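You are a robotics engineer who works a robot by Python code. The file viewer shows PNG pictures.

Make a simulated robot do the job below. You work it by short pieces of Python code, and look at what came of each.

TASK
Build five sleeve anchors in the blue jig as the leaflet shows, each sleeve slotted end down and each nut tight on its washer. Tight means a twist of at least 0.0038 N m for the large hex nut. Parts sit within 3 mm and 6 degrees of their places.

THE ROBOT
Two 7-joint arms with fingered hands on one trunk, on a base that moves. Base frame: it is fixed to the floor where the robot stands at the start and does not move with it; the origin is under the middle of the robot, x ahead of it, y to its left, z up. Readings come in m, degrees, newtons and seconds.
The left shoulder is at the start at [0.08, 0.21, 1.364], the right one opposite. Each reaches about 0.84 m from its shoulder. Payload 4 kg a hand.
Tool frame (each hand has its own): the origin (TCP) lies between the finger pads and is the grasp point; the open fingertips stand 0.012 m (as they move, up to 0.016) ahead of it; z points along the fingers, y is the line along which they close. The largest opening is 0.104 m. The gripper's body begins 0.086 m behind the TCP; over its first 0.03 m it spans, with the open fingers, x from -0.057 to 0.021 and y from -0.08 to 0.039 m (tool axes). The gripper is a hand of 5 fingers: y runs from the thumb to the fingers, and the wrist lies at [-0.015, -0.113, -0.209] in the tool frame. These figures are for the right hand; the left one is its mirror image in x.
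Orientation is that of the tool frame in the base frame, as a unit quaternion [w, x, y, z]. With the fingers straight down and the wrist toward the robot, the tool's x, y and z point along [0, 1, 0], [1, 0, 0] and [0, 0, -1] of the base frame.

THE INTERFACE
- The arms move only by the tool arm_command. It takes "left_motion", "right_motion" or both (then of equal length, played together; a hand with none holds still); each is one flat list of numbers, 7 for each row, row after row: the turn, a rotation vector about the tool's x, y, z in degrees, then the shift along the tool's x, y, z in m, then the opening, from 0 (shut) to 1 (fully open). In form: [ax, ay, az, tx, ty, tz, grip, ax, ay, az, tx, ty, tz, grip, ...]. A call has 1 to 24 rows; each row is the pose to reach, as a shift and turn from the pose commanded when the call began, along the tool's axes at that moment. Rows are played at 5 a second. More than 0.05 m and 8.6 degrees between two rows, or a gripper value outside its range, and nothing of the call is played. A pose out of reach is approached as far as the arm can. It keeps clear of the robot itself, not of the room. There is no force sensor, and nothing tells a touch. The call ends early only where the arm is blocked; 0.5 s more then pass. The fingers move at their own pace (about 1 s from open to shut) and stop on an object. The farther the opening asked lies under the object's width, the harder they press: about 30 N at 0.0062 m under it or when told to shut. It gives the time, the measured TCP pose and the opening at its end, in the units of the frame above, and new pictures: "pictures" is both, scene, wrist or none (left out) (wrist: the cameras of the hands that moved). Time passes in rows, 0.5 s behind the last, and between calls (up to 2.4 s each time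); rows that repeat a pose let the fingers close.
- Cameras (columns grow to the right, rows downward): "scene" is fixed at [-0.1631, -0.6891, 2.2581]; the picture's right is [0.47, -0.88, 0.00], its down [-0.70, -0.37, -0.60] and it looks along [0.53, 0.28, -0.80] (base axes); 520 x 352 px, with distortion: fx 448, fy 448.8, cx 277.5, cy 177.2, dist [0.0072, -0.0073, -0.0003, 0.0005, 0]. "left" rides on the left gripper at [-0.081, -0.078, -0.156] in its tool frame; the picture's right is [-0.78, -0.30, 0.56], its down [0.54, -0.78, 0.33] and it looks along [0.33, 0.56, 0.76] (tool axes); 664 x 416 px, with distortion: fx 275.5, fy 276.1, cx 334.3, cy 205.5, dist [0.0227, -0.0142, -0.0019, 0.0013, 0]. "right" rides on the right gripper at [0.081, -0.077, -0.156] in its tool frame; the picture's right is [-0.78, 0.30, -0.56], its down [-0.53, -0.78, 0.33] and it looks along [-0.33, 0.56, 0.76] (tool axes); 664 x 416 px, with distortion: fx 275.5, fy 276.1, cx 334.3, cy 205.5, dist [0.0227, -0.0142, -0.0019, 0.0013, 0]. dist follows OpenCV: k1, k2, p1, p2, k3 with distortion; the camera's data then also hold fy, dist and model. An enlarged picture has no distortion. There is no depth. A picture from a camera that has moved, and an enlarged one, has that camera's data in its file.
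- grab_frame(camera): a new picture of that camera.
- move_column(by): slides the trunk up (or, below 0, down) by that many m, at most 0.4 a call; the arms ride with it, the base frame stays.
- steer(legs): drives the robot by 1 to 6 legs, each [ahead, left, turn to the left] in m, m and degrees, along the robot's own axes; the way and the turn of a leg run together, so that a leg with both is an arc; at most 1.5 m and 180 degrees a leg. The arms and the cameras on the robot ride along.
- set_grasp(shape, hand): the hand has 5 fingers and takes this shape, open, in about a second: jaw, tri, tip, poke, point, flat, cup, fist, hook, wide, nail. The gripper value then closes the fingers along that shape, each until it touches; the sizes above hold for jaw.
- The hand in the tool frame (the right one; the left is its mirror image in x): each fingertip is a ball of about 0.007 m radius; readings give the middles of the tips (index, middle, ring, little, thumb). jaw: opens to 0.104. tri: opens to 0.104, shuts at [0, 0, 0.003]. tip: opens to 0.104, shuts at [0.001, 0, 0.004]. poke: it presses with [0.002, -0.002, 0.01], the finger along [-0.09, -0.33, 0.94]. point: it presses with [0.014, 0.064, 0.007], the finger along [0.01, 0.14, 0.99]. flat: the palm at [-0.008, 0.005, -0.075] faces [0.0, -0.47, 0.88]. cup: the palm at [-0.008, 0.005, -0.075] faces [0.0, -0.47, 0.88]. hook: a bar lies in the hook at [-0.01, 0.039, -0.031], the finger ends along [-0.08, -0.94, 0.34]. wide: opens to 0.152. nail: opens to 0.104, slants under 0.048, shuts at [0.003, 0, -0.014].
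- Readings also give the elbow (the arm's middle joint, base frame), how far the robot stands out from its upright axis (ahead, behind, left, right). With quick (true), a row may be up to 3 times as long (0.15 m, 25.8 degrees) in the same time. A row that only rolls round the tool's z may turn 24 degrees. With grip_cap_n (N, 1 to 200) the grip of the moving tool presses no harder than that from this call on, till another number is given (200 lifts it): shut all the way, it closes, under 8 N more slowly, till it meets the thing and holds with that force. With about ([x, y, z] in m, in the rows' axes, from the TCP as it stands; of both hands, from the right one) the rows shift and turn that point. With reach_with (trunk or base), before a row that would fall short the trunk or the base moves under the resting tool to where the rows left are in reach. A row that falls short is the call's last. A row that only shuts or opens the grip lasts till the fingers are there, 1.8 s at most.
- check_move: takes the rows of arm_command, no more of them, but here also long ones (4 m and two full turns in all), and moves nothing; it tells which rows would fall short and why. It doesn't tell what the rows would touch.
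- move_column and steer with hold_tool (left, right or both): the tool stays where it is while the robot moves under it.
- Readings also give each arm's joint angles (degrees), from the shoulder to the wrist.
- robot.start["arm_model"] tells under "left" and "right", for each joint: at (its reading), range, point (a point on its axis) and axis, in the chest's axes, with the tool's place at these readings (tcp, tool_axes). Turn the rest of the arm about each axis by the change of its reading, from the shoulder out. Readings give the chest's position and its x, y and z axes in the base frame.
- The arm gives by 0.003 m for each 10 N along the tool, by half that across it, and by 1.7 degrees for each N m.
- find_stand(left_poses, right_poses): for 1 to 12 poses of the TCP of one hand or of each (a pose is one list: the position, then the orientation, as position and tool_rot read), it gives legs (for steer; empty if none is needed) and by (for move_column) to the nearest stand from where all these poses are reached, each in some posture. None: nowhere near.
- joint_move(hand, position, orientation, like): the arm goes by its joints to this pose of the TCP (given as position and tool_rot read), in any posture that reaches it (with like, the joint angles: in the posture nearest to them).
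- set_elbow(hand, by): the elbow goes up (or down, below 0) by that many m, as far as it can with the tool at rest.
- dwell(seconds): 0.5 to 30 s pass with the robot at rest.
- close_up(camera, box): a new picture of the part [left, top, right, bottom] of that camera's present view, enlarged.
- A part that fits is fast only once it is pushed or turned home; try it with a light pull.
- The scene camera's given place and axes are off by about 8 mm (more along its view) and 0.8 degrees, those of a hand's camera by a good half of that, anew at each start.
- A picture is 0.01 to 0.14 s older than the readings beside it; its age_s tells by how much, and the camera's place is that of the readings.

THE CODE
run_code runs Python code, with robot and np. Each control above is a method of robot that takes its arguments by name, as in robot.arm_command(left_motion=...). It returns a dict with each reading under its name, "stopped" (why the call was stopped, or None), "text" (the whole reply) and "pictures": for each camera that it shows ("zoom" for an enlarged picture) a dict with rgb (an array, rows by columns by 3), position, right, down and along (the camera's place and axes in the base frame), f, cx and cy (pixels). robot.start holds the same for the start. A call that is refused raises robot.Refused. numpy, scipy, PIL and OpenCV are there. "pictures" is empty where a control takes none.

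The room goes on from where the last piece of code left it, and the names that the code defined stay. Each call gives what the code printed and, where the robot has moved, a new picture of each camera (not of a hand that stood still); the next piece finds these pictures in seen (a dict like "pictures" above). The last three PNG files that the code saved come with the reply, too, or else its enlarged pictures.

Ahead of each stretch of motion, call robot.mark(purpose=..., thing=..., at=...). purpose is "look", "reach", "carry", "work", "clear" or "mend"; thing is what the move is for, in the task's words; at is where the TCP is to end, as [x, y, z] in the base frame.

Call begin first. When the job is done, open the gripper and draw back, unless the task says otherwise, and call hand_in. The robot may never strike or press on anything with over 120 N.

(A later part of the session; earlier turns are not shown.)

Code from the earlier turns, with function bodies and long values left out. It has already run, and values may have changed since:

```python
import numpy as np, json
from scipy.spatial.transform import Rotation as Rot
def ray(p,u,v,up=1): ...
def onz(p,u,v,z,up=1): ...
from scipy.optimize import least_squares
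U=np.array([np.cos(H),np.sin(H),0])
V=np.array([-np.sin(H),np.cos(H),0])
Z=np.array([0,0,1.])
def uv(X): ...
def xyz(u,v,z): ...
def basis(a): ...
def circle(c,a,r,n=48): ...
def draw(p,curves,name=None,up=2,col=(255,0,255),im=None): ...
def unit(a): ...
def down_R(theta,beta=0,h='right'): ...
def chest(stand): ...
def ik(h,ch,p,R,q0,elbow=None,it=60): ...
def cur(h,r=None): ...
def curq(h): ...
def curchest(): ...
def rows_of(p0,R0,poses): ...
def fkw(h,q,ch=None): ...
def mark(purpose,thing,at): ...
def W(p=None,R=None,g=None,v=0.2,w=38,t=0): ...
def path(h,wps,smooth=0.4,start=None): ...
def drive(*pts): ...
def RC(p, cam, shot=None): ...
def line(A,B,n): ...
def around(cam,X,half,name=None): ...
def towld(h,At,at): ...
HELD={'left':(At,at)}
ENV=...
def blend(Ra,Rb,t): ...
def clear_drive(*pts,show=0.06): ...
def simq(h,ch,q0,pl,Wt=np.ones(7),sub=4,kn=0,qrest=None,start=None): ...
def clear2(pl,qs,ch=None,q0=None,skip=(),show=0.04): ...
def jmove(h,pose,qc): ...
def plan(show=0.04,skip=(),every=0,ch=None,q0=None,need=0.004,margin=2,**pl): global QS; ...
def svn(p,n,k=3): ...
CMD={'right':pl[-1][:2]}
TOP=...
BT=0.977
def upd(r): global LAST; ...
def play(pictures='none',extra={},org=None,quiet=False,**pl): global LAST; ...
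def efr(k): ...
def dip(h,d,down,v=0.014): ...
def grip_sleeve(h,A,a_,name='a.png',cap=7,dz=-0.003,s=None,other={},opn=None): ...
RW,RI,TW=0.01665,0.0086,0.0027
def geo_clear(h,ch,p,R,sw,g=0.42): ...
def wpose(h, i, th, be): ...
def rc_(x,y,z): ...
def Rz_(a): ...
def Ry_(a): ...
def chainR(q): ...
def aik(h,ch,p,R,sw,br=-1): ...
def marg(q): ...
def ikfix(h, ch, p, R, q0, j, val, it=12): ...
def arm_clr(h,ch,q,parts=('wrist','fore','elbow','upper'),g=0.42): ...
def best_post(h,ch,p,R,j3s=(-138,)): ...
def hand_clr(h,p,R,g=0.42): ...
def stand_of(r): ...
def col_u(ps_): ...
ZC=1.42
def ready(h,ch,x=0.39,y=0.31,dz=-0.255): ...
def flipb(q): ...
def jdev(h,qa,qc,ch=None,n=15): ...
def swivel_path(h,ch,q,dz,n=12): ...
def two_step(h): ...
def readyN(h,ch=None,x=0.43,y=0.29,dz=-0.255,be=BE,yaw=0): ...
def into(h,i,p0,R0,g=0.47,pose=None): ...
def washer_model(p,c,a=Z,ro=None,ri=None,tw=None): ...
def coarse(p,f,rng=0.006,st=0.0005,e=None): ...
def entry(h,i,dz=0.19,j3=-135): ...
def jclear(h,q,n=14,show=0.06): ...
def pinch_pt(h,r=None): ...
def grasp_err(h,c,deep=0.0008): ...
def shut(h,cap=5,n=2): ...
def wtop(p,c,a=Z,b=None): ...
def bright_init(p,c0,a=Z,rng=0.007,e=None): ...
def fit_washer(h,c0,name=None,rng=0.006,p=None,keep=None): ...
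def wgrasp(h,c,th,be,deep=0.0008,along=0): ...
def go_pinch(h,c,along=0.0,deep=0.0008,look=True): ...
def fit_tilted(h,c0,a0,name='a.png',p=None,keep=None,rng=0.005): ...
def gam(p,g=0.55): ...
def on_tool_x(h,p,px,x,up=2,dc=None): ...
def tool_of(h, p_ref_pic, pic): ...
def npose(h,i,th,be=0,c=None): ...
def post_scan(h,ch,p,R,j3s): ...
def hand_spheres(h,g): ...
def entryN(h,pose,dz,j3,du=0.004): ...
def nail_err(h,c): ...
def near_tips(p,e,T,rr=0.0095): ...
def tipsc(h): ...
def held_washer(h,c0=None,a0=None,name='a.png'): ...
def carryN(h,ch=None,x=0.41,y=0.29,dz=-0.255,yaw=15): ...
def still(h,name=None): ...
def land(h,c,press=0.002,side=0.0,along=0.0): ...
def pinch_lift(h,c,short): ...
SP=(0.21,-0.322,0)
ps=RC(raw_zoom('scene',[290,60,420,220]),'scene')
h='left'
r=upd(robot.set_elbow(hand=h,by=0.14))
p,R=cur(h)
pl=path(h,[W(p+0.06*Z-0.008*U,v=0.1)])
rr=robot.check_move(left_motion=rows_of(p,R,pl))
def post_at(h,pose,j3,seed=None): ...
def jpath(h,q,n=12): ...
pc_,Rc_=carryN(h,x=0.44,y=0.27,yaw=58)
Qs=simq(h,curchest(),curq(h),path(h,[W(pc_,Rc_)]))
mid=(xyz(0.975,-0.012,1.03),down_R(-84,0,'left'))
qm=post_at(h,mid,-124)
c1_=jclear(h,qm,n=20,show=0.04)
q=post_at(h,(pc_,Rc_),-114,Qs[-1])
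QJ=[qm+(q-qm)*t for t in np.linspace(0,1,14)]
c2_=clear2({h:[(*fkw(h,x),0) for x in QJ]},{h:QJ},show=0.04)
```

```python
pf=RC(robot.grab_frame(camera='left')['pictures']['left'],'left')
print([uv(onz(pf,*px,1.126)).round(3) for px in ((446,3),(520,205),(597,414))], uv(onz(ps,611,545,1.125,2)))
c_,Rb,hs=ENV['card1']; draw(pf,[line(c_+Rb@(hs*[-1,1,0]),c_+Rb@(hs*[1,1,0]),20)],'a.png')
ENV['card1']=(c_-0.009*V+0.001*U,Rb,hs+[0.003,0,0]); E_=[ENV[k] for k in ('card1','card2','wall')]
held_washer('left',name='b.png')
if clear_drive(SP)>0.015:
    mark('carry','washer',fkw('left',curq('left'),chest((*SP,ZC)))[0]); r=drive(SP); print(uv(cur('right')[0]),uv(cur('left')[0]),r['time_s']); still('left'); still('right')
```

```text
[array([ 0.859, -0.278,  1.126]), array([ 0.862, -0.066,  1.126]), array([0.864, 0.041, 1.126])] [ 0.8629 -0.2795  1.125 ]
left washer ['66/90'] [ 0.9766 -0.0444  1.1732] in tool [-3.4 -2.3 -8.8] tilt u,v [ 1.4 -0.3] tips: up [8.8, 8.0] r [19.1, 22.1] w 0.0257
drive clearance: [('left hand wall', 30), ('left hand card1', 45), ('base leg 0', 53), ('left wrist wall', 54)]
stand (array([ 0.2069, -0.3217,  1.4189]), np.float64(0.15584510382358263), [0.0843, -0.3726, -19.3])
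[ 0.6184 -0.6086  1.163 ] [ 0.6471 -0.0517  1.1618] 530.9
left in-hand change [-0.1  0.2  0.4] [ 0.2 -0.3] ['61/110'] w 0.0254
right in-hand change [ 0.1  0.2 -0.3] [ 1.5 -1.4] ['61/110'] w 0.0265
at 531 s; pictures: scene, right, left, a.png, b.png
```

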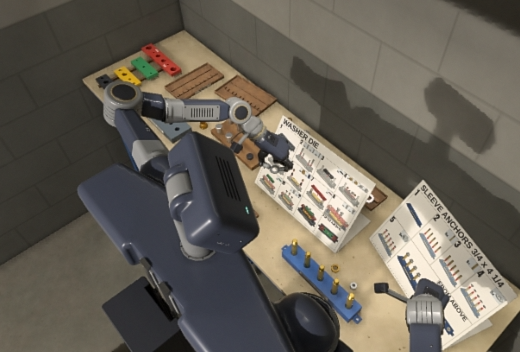

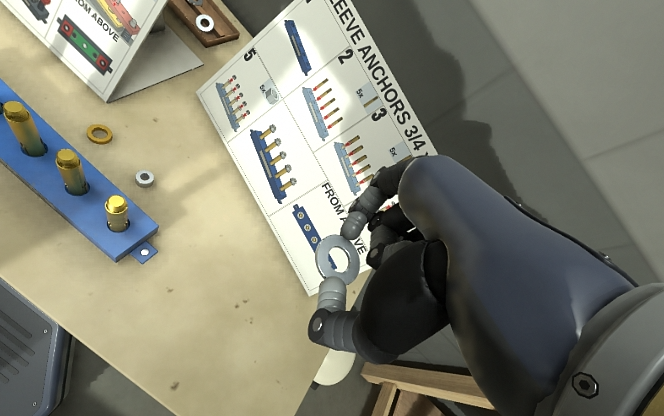

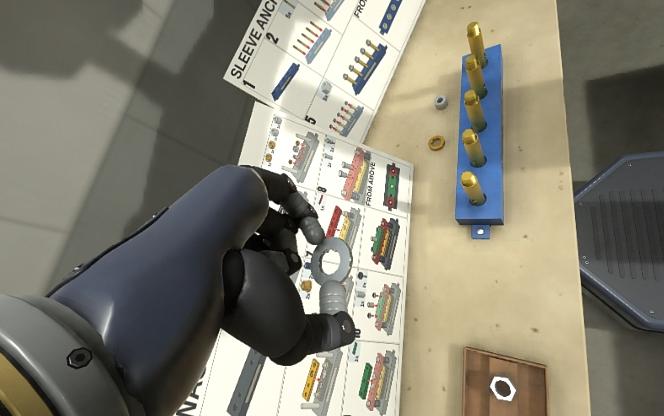

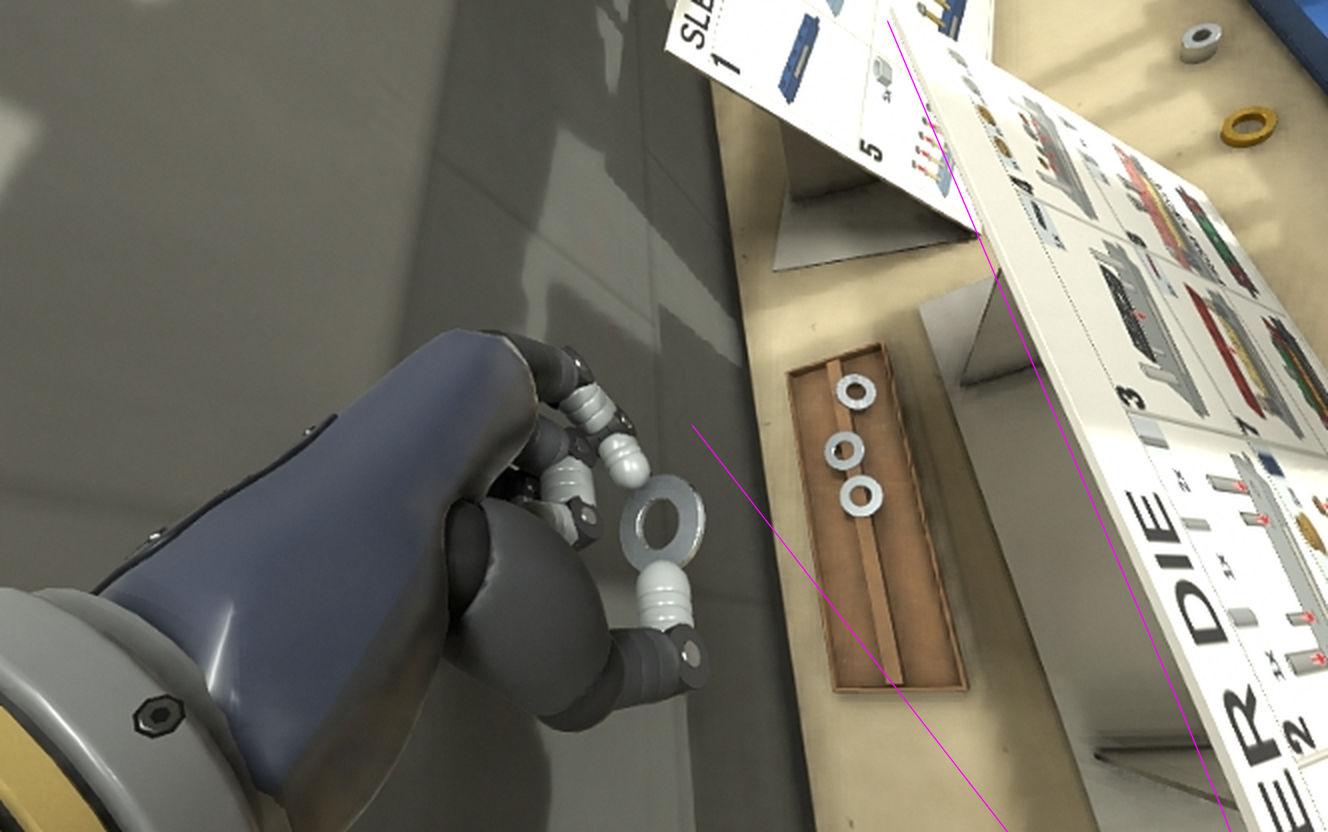

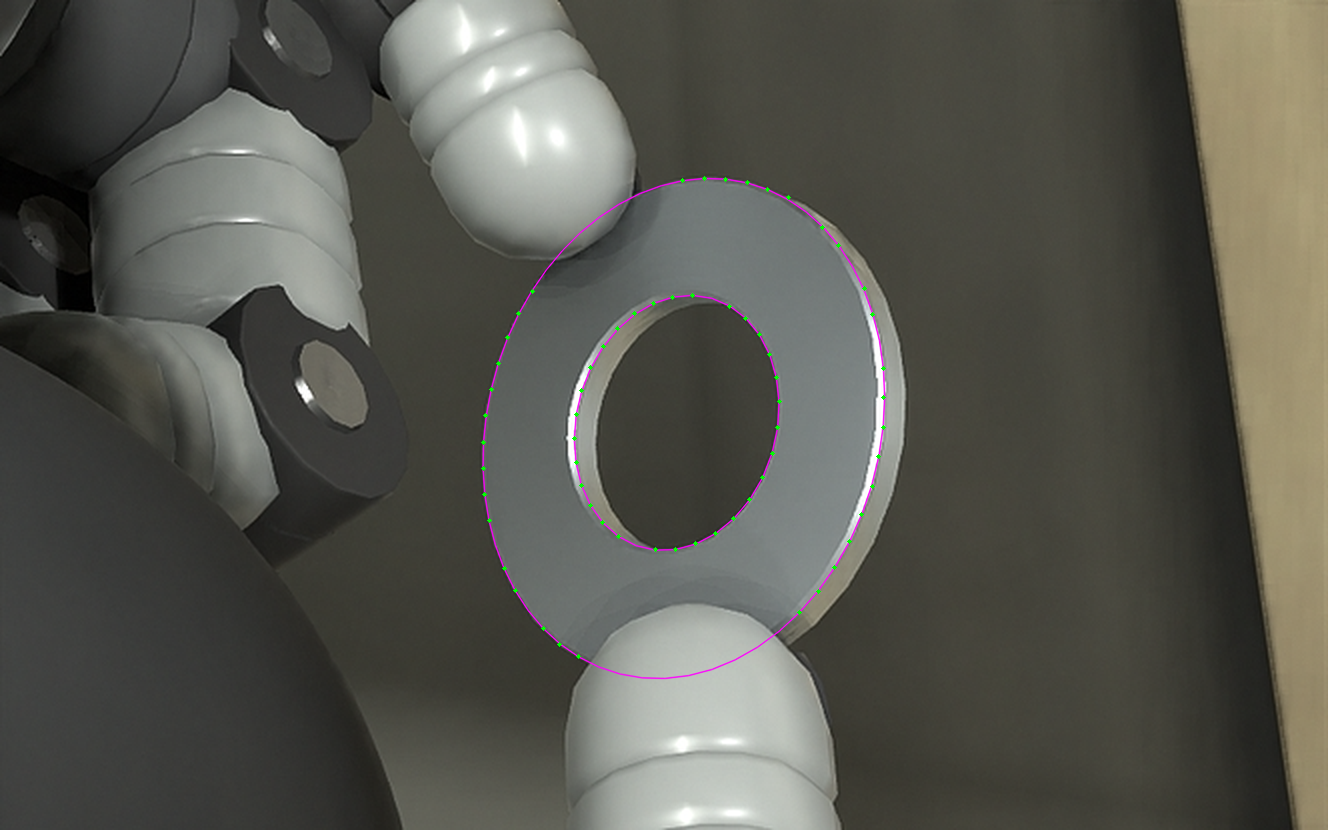

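```python
HELD['left']=(HELD['left'][0]+[0,0.0002,0.0004],HELD['left'][1])
ZOFF={'left':0.0,'right':0.001}
def over_bolt(h,k,gap,th):
    R=down_R(th,0,h); At,at=HELD[h]; a=R@at; ax=np.cross(a,Z); R=Rot.from_rotvec(0.7*ax).as_matrix()@R
    return np.r_[TOP[k][:2],BT+ZOFF[h]+gap+TW]-R@At,R
def to_hover(h,k,th,gap=0.006):
    p,R=over_bolt(h,k,gap,th); p0,R0=cur(h)
    return path(h,[W(p+0.05*Z+0.15*(p0-p)*[1,1,0],blend(R0,R,0.9),v=0.16),W(p+0.015*Z,R,v=0.08),W(p,v=0.04)])
def tip_view(h,k,name):
    c=np.r_[TOP[k][:2],BT+ZOFF[h]]; po=RC(around(h,[c],0.026),h); cw,aw=towld(h,*HELD[h])
    draw(po,[circle(c,Z,0.0062),c,circle(np.r_[cw[:2],c[2]],Z,0.0005)]+wtop(po,cw,aw,0),name); return po
pl_=dict(left=to_hover('left',0,-52),right=to_hover('right',4,30))
if plan(**pl_,skip=('b0','b4')):
    mark('carry','washer',pl_['left'][-1][0]); play(**pl_)
    still('left'); still('right')
    PV={h:tip_view(h,k,n) for h,k,n in (('left',0,'a.png'),('right',4,'b.png'))}
    cw,aw=towld('left',*HELD['left']); ps=RC(around('scene',[cw],0.03),'scene'); draw(ps,wtop(ps,cw,aw,0)+[circle(TOP[0],Z,0.0062)],'c.png')
```

```text
left 13 rows; end q [  39.   87. -146.  102.  163.   14.  -77.] miss 1.4 limit margin 1.0 (j5 row 8) max step 41.0
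right 13 rows; end q [  69.   56. -127.  107.   19.  -41.   43.] miss 0.0 limit margin 20.0 (j3 row 12) max step 8.0
clearance: [('left hand b1', 32, 12), ('right hand b3', 37, 12)]
13 rows: every row is in reach
NOT OK
at 531 s; pictures: scene
```

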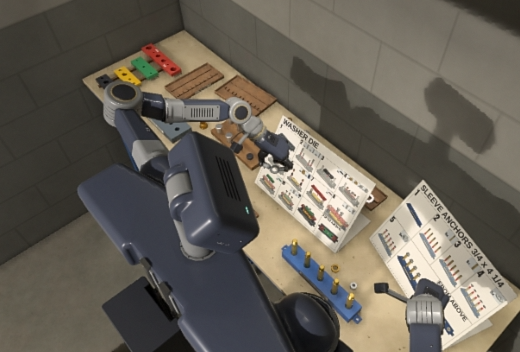

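```python
for th in (20,0,-20,-70,-85):
    Q=simq('left',curchest(),curq('left'),to_hover('left',0,th)); print(th,np.degrees(Q[-1]).round(0),min(marg(x) for x in Q).round(0),np.degrees(np.abs(Q[:,5]).min()).round(0),len(Q))
for th in (-52,-30):
  pose=over_bolt('left',0,0.03,th)
  for sw in (30,60,80):
    q,E,d=aik('left',curchest(),*pose,sw); q,e,_=ik('left',curchest(),*pose,q,E); print(th,sw,np.degrees(q).round(0),np.round(jdev('left',curq('left'),q)[:3],3))
```

```text
20 [  40.   56. -124.  106.    9.  -85.  110.] 1.0 3.0 16
0 [-106.    9.   93.  103.  163.   71. -169.] 1.0 1.0 14
-20 [  54.   75. -146.  108.  163.   35.  -71.] 1.0 5.0 13
-70 [  47.   80. -135.   96.   98.  -12.  -35.] 12.0 12.0 13
-85 [  51.   72. -124.   90.  109.  -32.  -64.] 23.0 32.0 13
-52 30 [  88.   24. -104.  106.   42.  -66.  -33.] [0.047 0.    0.251]
-52 60 [  75.   46. -112.  106.   50.  -49.  -14.] [0.038 0.    0.24 ]
-52 80 [  66.   61. -119.  106.   51.  -37.    1.] [0.036 0.    0.239]
-30 30 [  95.   25. -119.  111.   21.  -60.   -1.] [0.086 0.016 0.307]
-30 60 [  74.   47. -119.  111.   23.  -51.   27.] [0.063 0.003 0.267]
-30 80 [  64.   61. -124.  111.   20.  -45.   48.] [0.061 0.001 0.262]
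at 531 s; pictures: none, as the robot has not moved
```

```python
pl_=dict(left=to_hover('left',0,-85),right=to_hover('right',4,20))
if plan(**pl_,skip=('b0','b4')):
    mark('carry','washer',pl_['left'][-1][0]); play(**pl_)
    still('left'); still('right')
    PV={h:tip_view(h,k,n) for h,k,n in (('left',0,'a.png'),('right',4,'b.png'))}
    cw,aw=towld('left',*HELD['left']); ps=RC(around('scene',[cw],0.03),'scene'); draw(ps,wtop(ps,cw,aw,0)+[circle(TOP[0],Z,0.0062)],'c.png')
```

```text
left 13 rows; end q [  51.   72. -124.   90.  109.  -32.  -64.] miss 0.0 limit margin 23.0 (j3 row 12) max step 3.0
right 13 rows; end q [  69.   52. -127.  109.   10.  -49.   55.] miss 0.0 limit margin 20.0 (j3 row 12) max step 10.0
clearance: [('left hand b1', 25, 12)]
13 rows: every row is in reach
left at [ 0.6001 -0.2012  0.9806] off mm [-0.3  0.8  3.2] raw off [-0.1  1.4  1.5] deg 0.33 w 0.0254 q [51.3, 73.3, -124.2, 91.5, 107.6, -31.1, -62.5] elbow [0.453 0.124 1.342]
right at [ 0.5973 -0.4488  0.9733] off mm [ 0.9  0.1 -1.3] raw off [-0.3 -0.4 -0.6] deg 0.42 w 0.0271 q [70.4, 51.6, -127.9, 109.6, 9.0, -49.4, 54.9] elbow [ 0.354 -0.765  1.244]
left in-hand change [-0.3 -0.1 -0.2] [ 0.  -0.1] ['73/110'] w 0.0254
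right in-hand change [-0.3 -0.1  0.2] [0.1 0.4] ['46/110'] w 0.0271
at 534 s; pictures: scene, right, left, a.png, b.png, c.png
```

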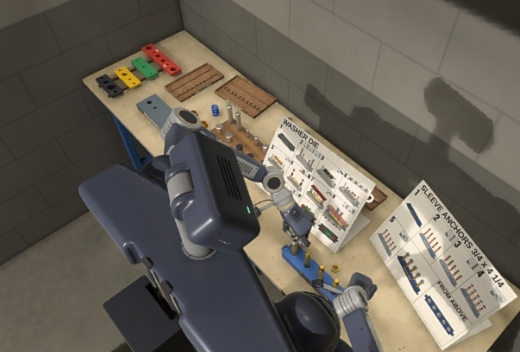

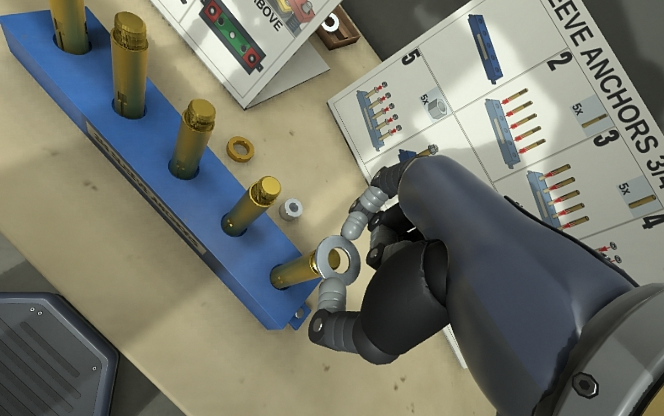

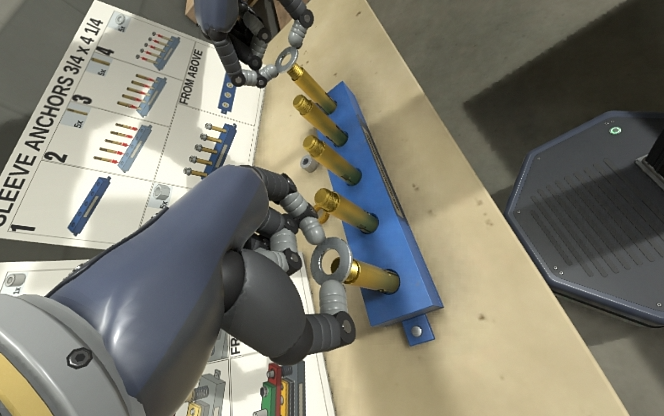

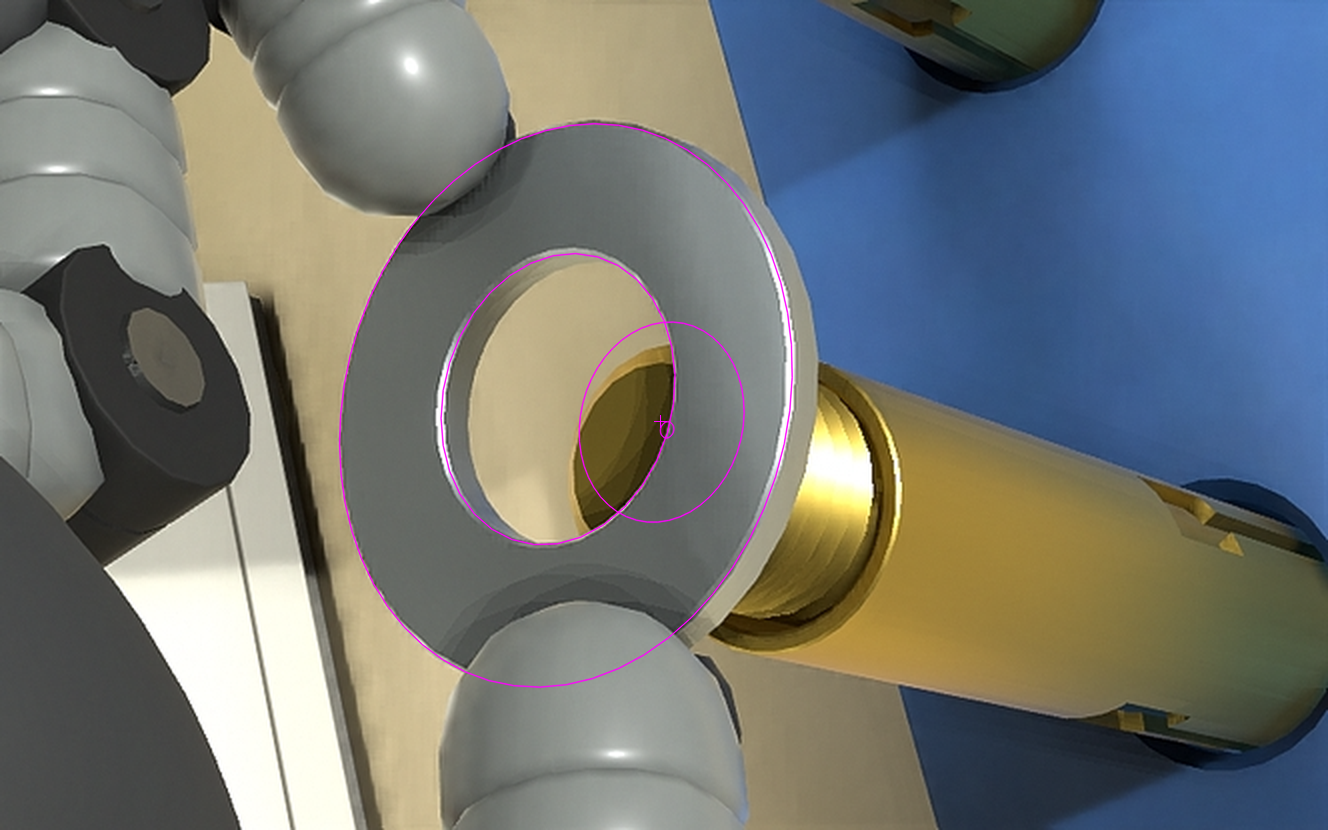

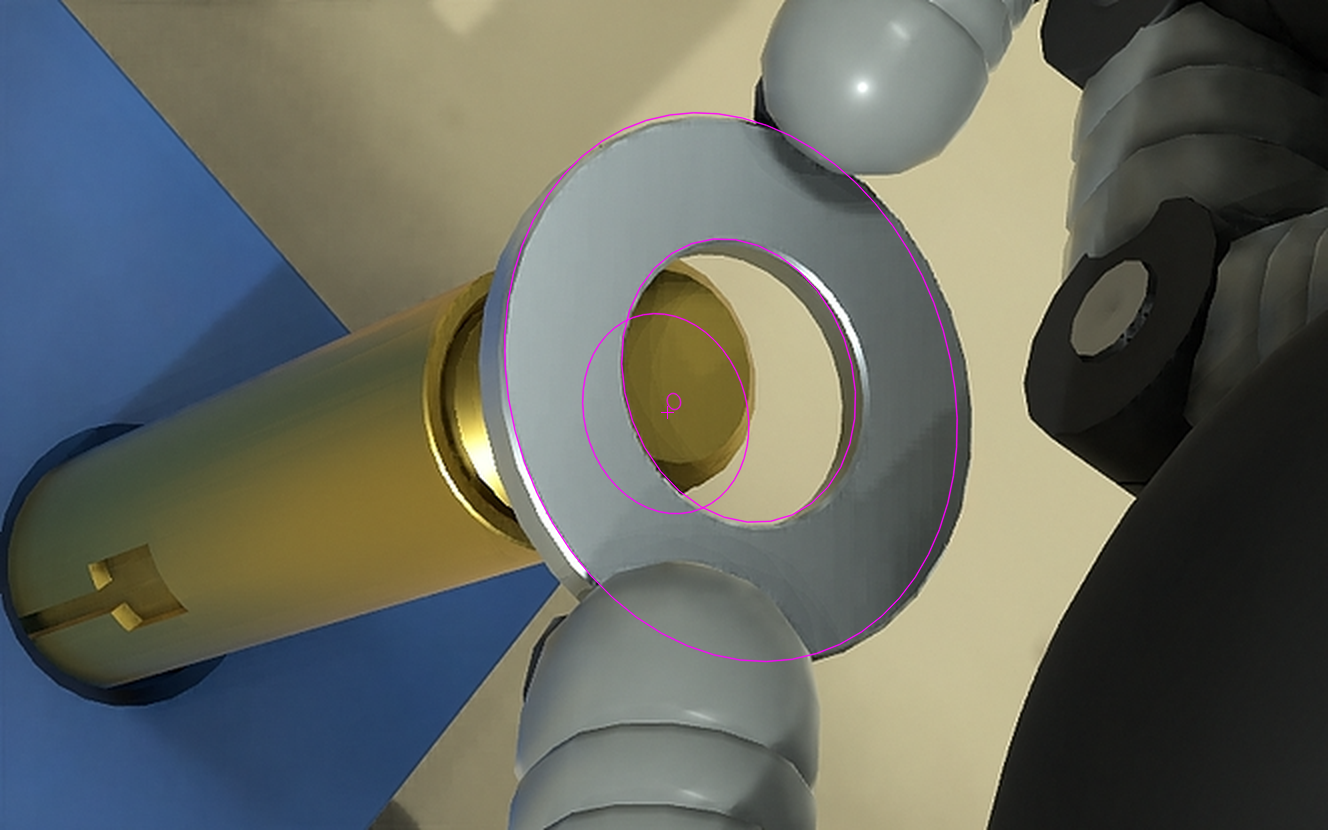

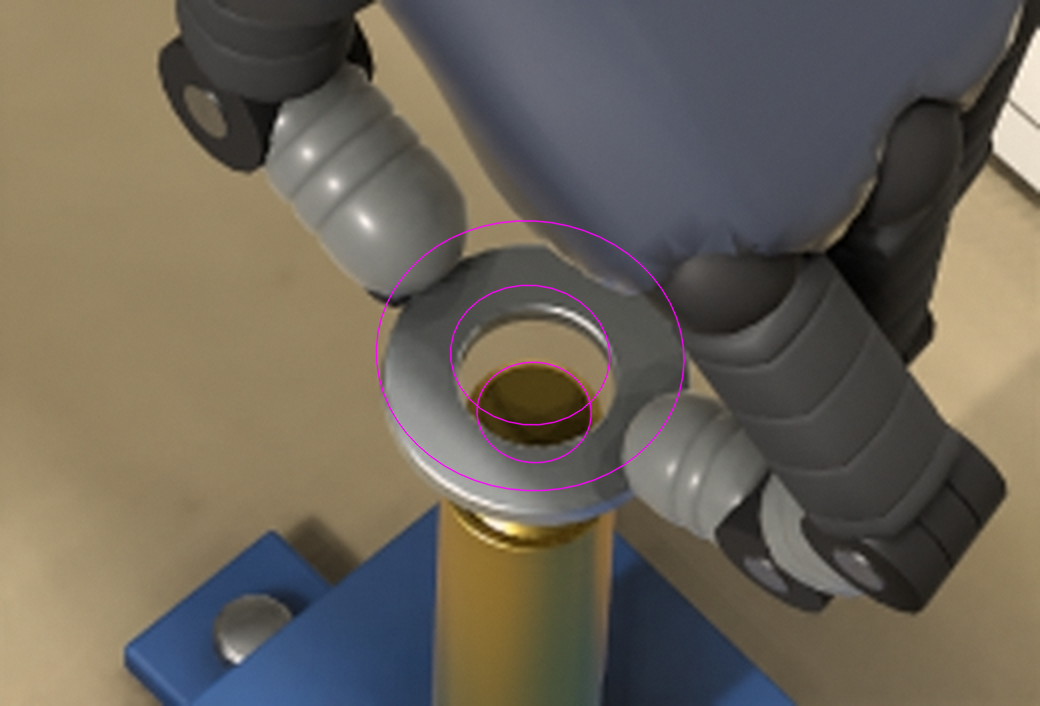

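```python
def circ_from_px(p,pts,r,c0,a=Z,up=2):
    # centre (moved square to the view) of a circle of known size through picked points
    def res(x):
        c=c0+x[0]*p['right']+x[1]*p['down']; out=[]
        for px in pts:
            o,d=ray(p,*px,up); X=o+d*((c-o)@a)/(d@a); out.append(np.linalg.norm(X-c)-r)
        return np.array(out)*1000
    s=least_squares(res,[0,0],x_scale=0.001); print('  resid',s.fun.round(2)); return c0+s.x[0]*p['right']+s.x[1]*p['down']
def rel_from_views(views):
    # views: (picture, washer centre, tip centre) -> tip - washer
    A=[];b=[]
    for p,cw,ct in views:
        o=np.array(p['position']); d=unit(cw-o); ct2=o+unit(ct-o)*np.linalg.norm(cw-o)
        for e in basis(unit(ct-o)): A.append(e); b.append(e@(ct2-cw))
    x,res,_,_=np.linalg.lstsq(np.array(A),np.array(b),rcond=None); print('tip - washer top (u,v,z) mm',(uv(x)*1000).round(1),'resid',((np.array(A)@x-b)*1000).round(2)); return x
# left
cwL,awL=towld('left',*HELD['left'])
tL=circ_from_px(PV['left'],[(668,363),(640,368),(610,390),(588,425),(579,470),(583,505),(592,527)],0.0062,TOP[0])
ws=circ_from_px(ps,[(457,378),(475,328),(537,305),(600,332),(617,378),(590,428),(537,447),(480,425)],RI,cwL,awL)
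ts=circ_from_px(ps,[(476,412),(490,380),(534,364),(578,380),(593,412)],0.0062,TOP[0])
rL=rel_from_views([(PV['left'],cwL,tL),(ps,ws,ts)])
# right
cwR,awR=held_washer('right',name='a.png')
tR=circ_from_px(PV['right'],[(660,272),(690,278),(725,305),(748,350),(750,395),(738,432),(710,457),(672,463)],0.0062,TOP[4]+0.001*Z)
pl4=RC(around('left',[cwR],0.026),'left'); draw(pl4,wtop(pl4,cwR,awR,0)+[circle(TOP[4],Z,0.0062)],'b.png')
```

```text
resid [-0.04  0.04  0.02 -0.   -0.04 -0.    0.03]
  resid [ 0.    0.12  0.06  0.19  0.08 -0.05  0.2   0.14]
  resid [ 0.16  0.08 -0.13  0.11  0.15]
tip - washer top (u,v,z) mm [  1.5   1.6 -12.4] resid [-0.11 -0.12 -0.08  0.14]
right washer ['59/90'] [ 0.5966 -0.4483  0.9853] in tool [  0.8  -0.5 -12.1] tilt u,v [-2.1  3. ] tips: up [6.3, 6.7] r [21.0, 21.4] w 0.0271
  resid [-0.24 -0.12  0.    0.08 -0.    0.01 -0.13 -0.24]
at 534 s; pictures: a.png, b.png
```

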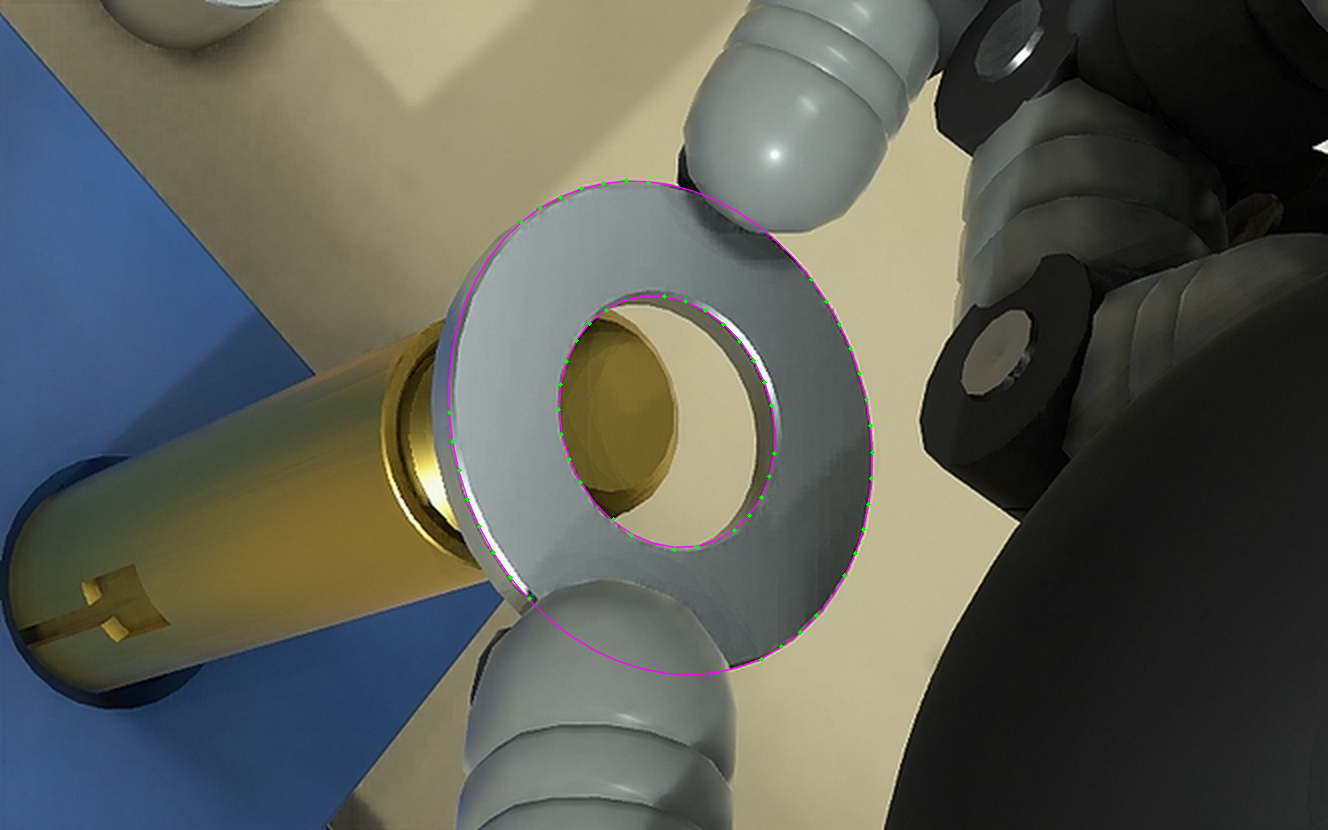

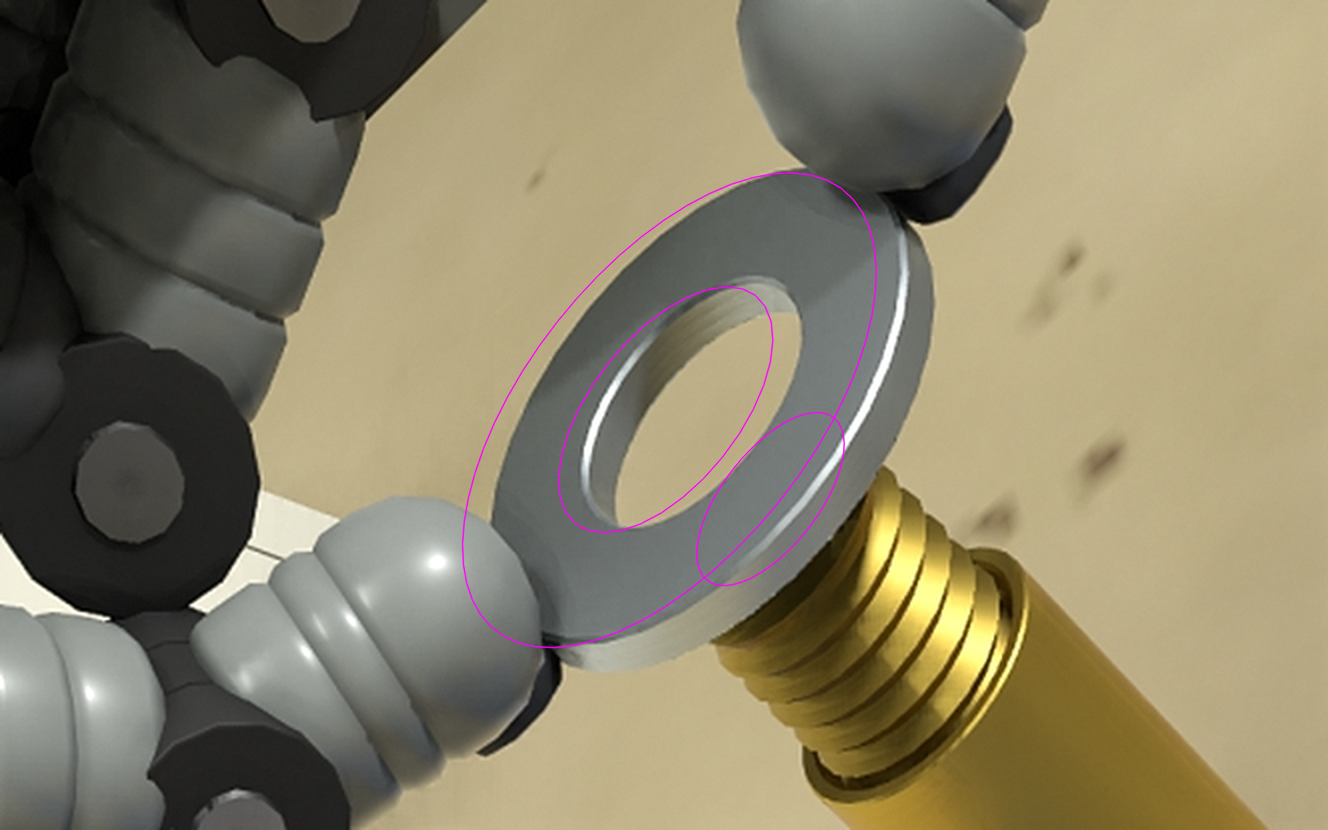

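```python
wl=circ_from_px(pl4,[(583,465),(603,395),(660,322),(745,279),(798,305),(790,400),(720,487),(645,526),(600,517)],RI+0.0001,cwR,awR)
tl=circ_from_px(pl4,[(866,500),(850,548),(812,594),(768,620),(738,629)],0.0062,TOP[4]+0.0015*(pl4['down']+pl4['right']))
rR=rel_from_views([(PV['right'],cwR,tR),(pl4,wl,tl)])
def onto(h,r,below):
    # centre, then lower until the washer's top is `below` under the bolt tip
    p,R=CMD[h]; cw,aw=towld(h,*HELD[h]); D=Rot.from_rotvec(0.8*np.cross(aw,Z)).as_matrix(); c=p+R@HELD[h][0]; R2=D@R; p2=c+r*[1,1,0]-R2@HELD[h][0]
    return path(h,[W(p2+0.3*(r[2]+TW)*Z,R2,v=0.012,t=0.4),W(p2+(r[2]+TW+0.001)*Z,v=0.015),W(p2+(r[2]-below)*Z,v=0.012)],start=(p,R,0.0))
pl_=dict(left=onto('left',rL,0.001),right=onto('right',rR,0.001))
if np.abs(rR[:2]).max()<0.005 and plan(**pl_,skip=('b0','b4')):
    mark('carry','washer',pl_['left'][-1][0]); play(**pl_,org=CMD)
    still('left'); still('right')
    PV={h:tip_view(h,k,n) for h,k,n in (('left',0,'a.png'),('right',4,'b.png'))}
```

```text
resid [ 0.13  0.49  0.44 -0.01  0.06  0.68  0.33  0.06  0.02]
  resid [-0.11  0.19  0.03 -0.28  0.19]
tip - washer top (u,v,z) mm [ 1.7  1.5 -9.4] resid [ 0.28  0.82 -0.68 -0.54]
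left 8 rows; end q [  51.   70. -124.   88.  108.  -32.  -66.] miss 0.0 limit margin 23.0 (j3 row 7) max step 1.0
right 8 rows; end q [  70.   52. -127.  106.   13.  -45.   54.] miss 0.0 limit margin 20.0 (j3 row 7) max step 1.0
clearance: [('left hand b1', 19, 7), ('right hand b3', 38, 7)]
8 rows: every row is in reach
left at [ 0.6023 -0.1998  0.9652] off mm [0.4 0.6 1.2] raw off [2.  1.4 0.6] deg 0.42 w 0.0254 q [51.7, 70.4, -124.3, 88.8, 107.5, -31.3, -65.5] elbow [0.451 0.123 1.328]
right at [ 0.5994 -0.4478  0.9629] off mm [ 1.6 -1.  -1.3] raw off [-0.4 -0.7  0. ] deg 0.08 w 0.0272 q [69.8, 52.4, -128.1, 106.7, 12.1, -44.7, 55.0] elbow [ 0.356 -0.765  1.248]
left in-hand change [-0.2 -0.  -0.2] [ 0.1 -0.1] ['70/110'] w 0.0254
right in-hand change [ 0.1  0.1 -0.2] [ 0.3 -0.2] ['65/110'] w 0.0272
at 536 s; pictures: scene, right, left, a.png, b.png
```

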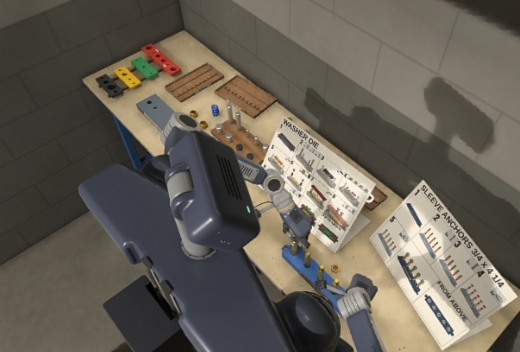

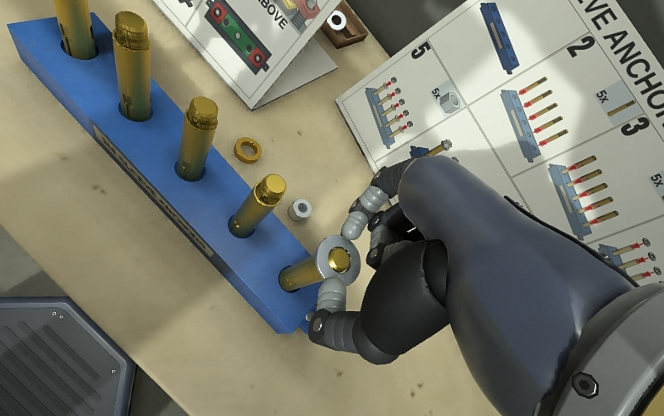

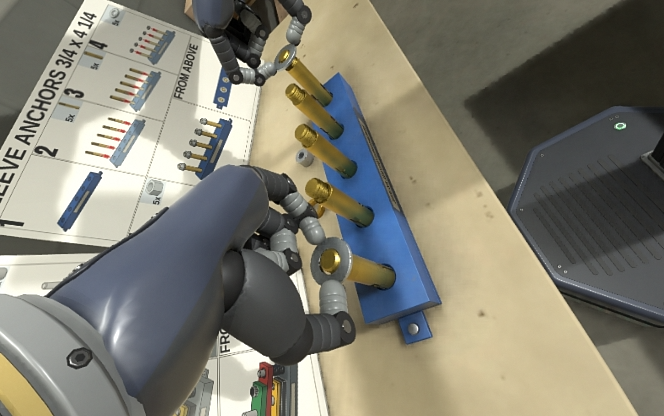

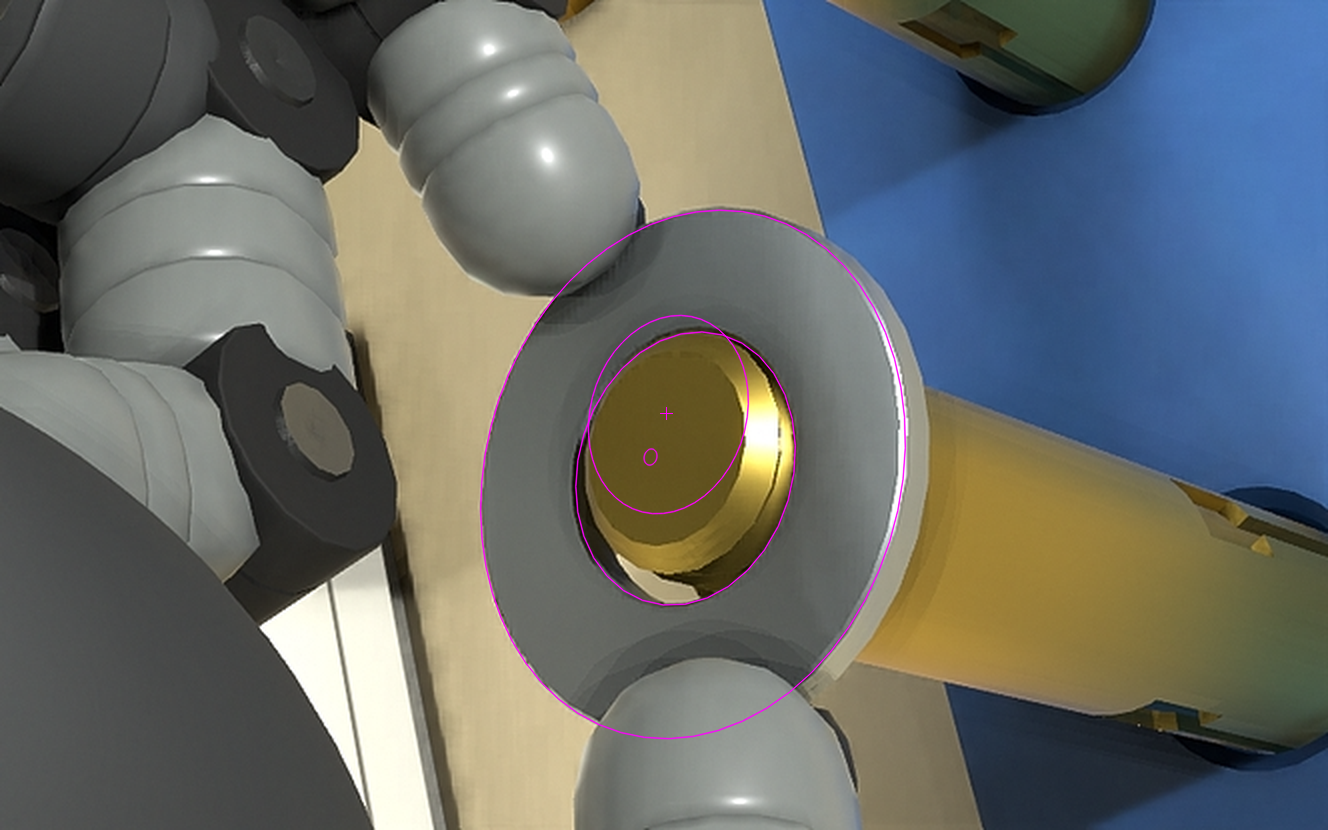

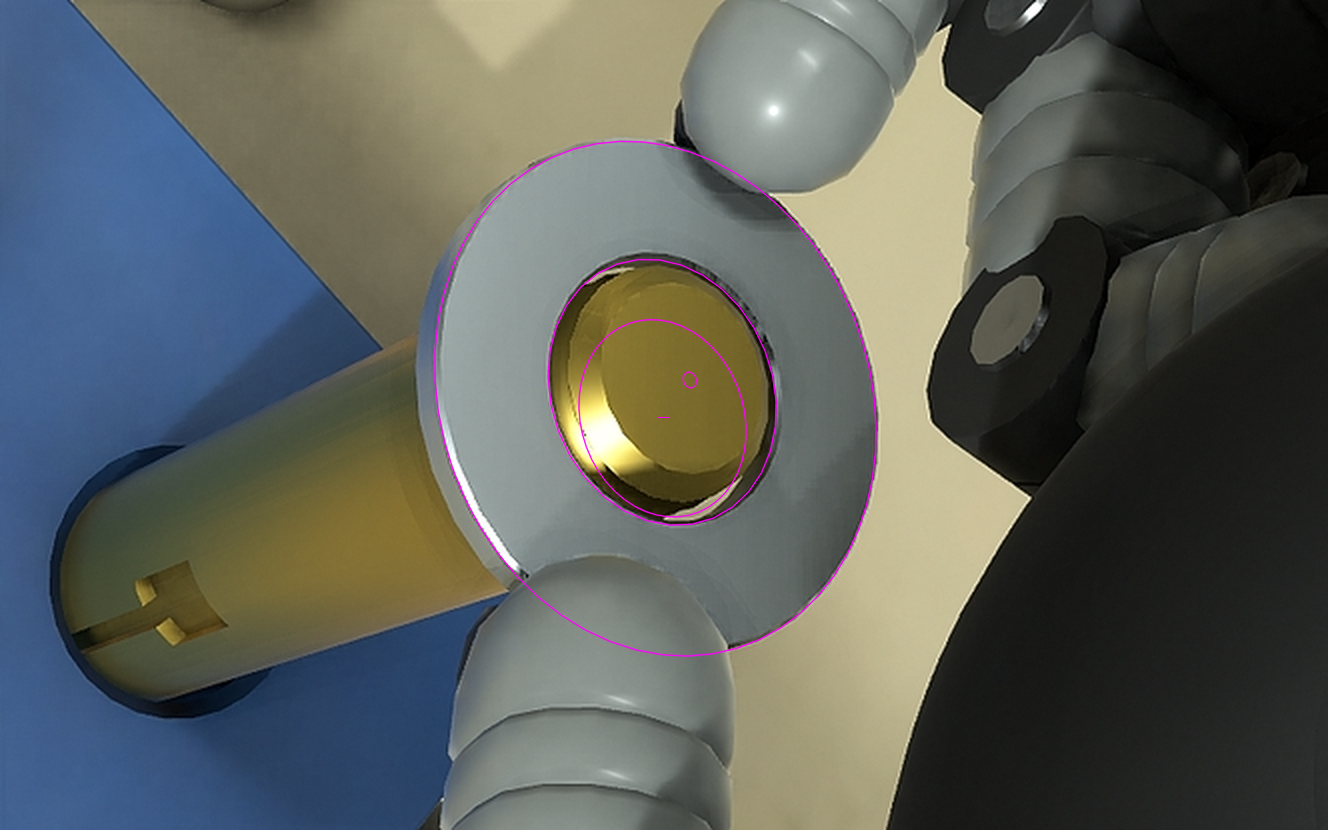

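```python
def set_down(h,down=0.008):
    p,R=CMD[h]; p=p-down*Z
    return path(h,[W(p,v=0.02),W(t=0.2),W(g=0.34,t=0.5),W(t=0.2),W(p+0.03*Z,v=0.07)],start=(*CMD[h],0.25),smooth=0.3)
pl_={h:set_down(h) for h in ('left','right')}
for h in pl_:
    k0=next(i for i,r_ in enumerate(pl_[h]) if r_[2]>0.2505); pl_[h]=[(a,b,0.0 if i<k0 else 0.34) for i,(a,b,g) in enumerate(pl_[h])]
print([(round(a[2],4),g) for a,b,g in pl_['left']])
if plan(**pl_,skip=('b0','b4')):
    mark('clear','washer',pl_['left'][-1][0]); play(**pl_,org=CMD)
    pj=RC(around('left',[TOP[0],TOP[4]],0.03),'left'); svn(pj,'a.png',2)
    pj=RC(around('right',[TOP[4]-0.01*Z],0.03),'right'); svn(pj,'b.png',2)
```

```text
[(np.float64(0.9628), 0.0), (np.float64(0.9596), 0.0), (np.float64(0.9568), 0.0), (np.float64(0.956), 0.34), (np.float64(0.956), 0.34), (np.float64(0.956), 0.34), (np.float64(0.956), 0.34), (np.float64(0.9599), 0.34), (np.float64(0.9707), 0.34), (np.float64(0.9817), 0.34), (np.float64(0.986), 0.34)]
left 11 rows; end q [  52.   73. -123.   91.  108.  -32.  -64.] miss 0.0 limit margin 23.0 (j3 row 3) max step 2.0
right 11 rows; end q [  69.   55. -126.  110.   16.  -47.   54.] miss 0.0 limit margin 19.0 (j3 row 4) max step 2.0
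clearance: [('left hand b1', 7, 3), ('right hand b3', 37, 2)]
11 rows: every row is in reach
left at [ 0.6031 -0.1984  0.9873] off mm [1.1 2.1 1.3] raw off [ 1.1  1.9 -0.3] deg 0.46 w 0.0352 q [52.0, 73.7, -123.5, 92.0, 107.8, -31.7, -62.9] elbow [0.449 0.133 1.346]
right at [ 0.5979 -0.4477  0.9853] off mm [ 0.1 -0.9 -0.9] raw off [ 0.6 -0.2 -0.1] deg 0.12 w 0.0356 q [69.5, 54.5, -126.1, 110.3, 14.8, -47.4, 54.4] elbow [ 0.358 -0.773  1.255]
at 539 s; pictures: scene, right, left, a.png, b.png
```

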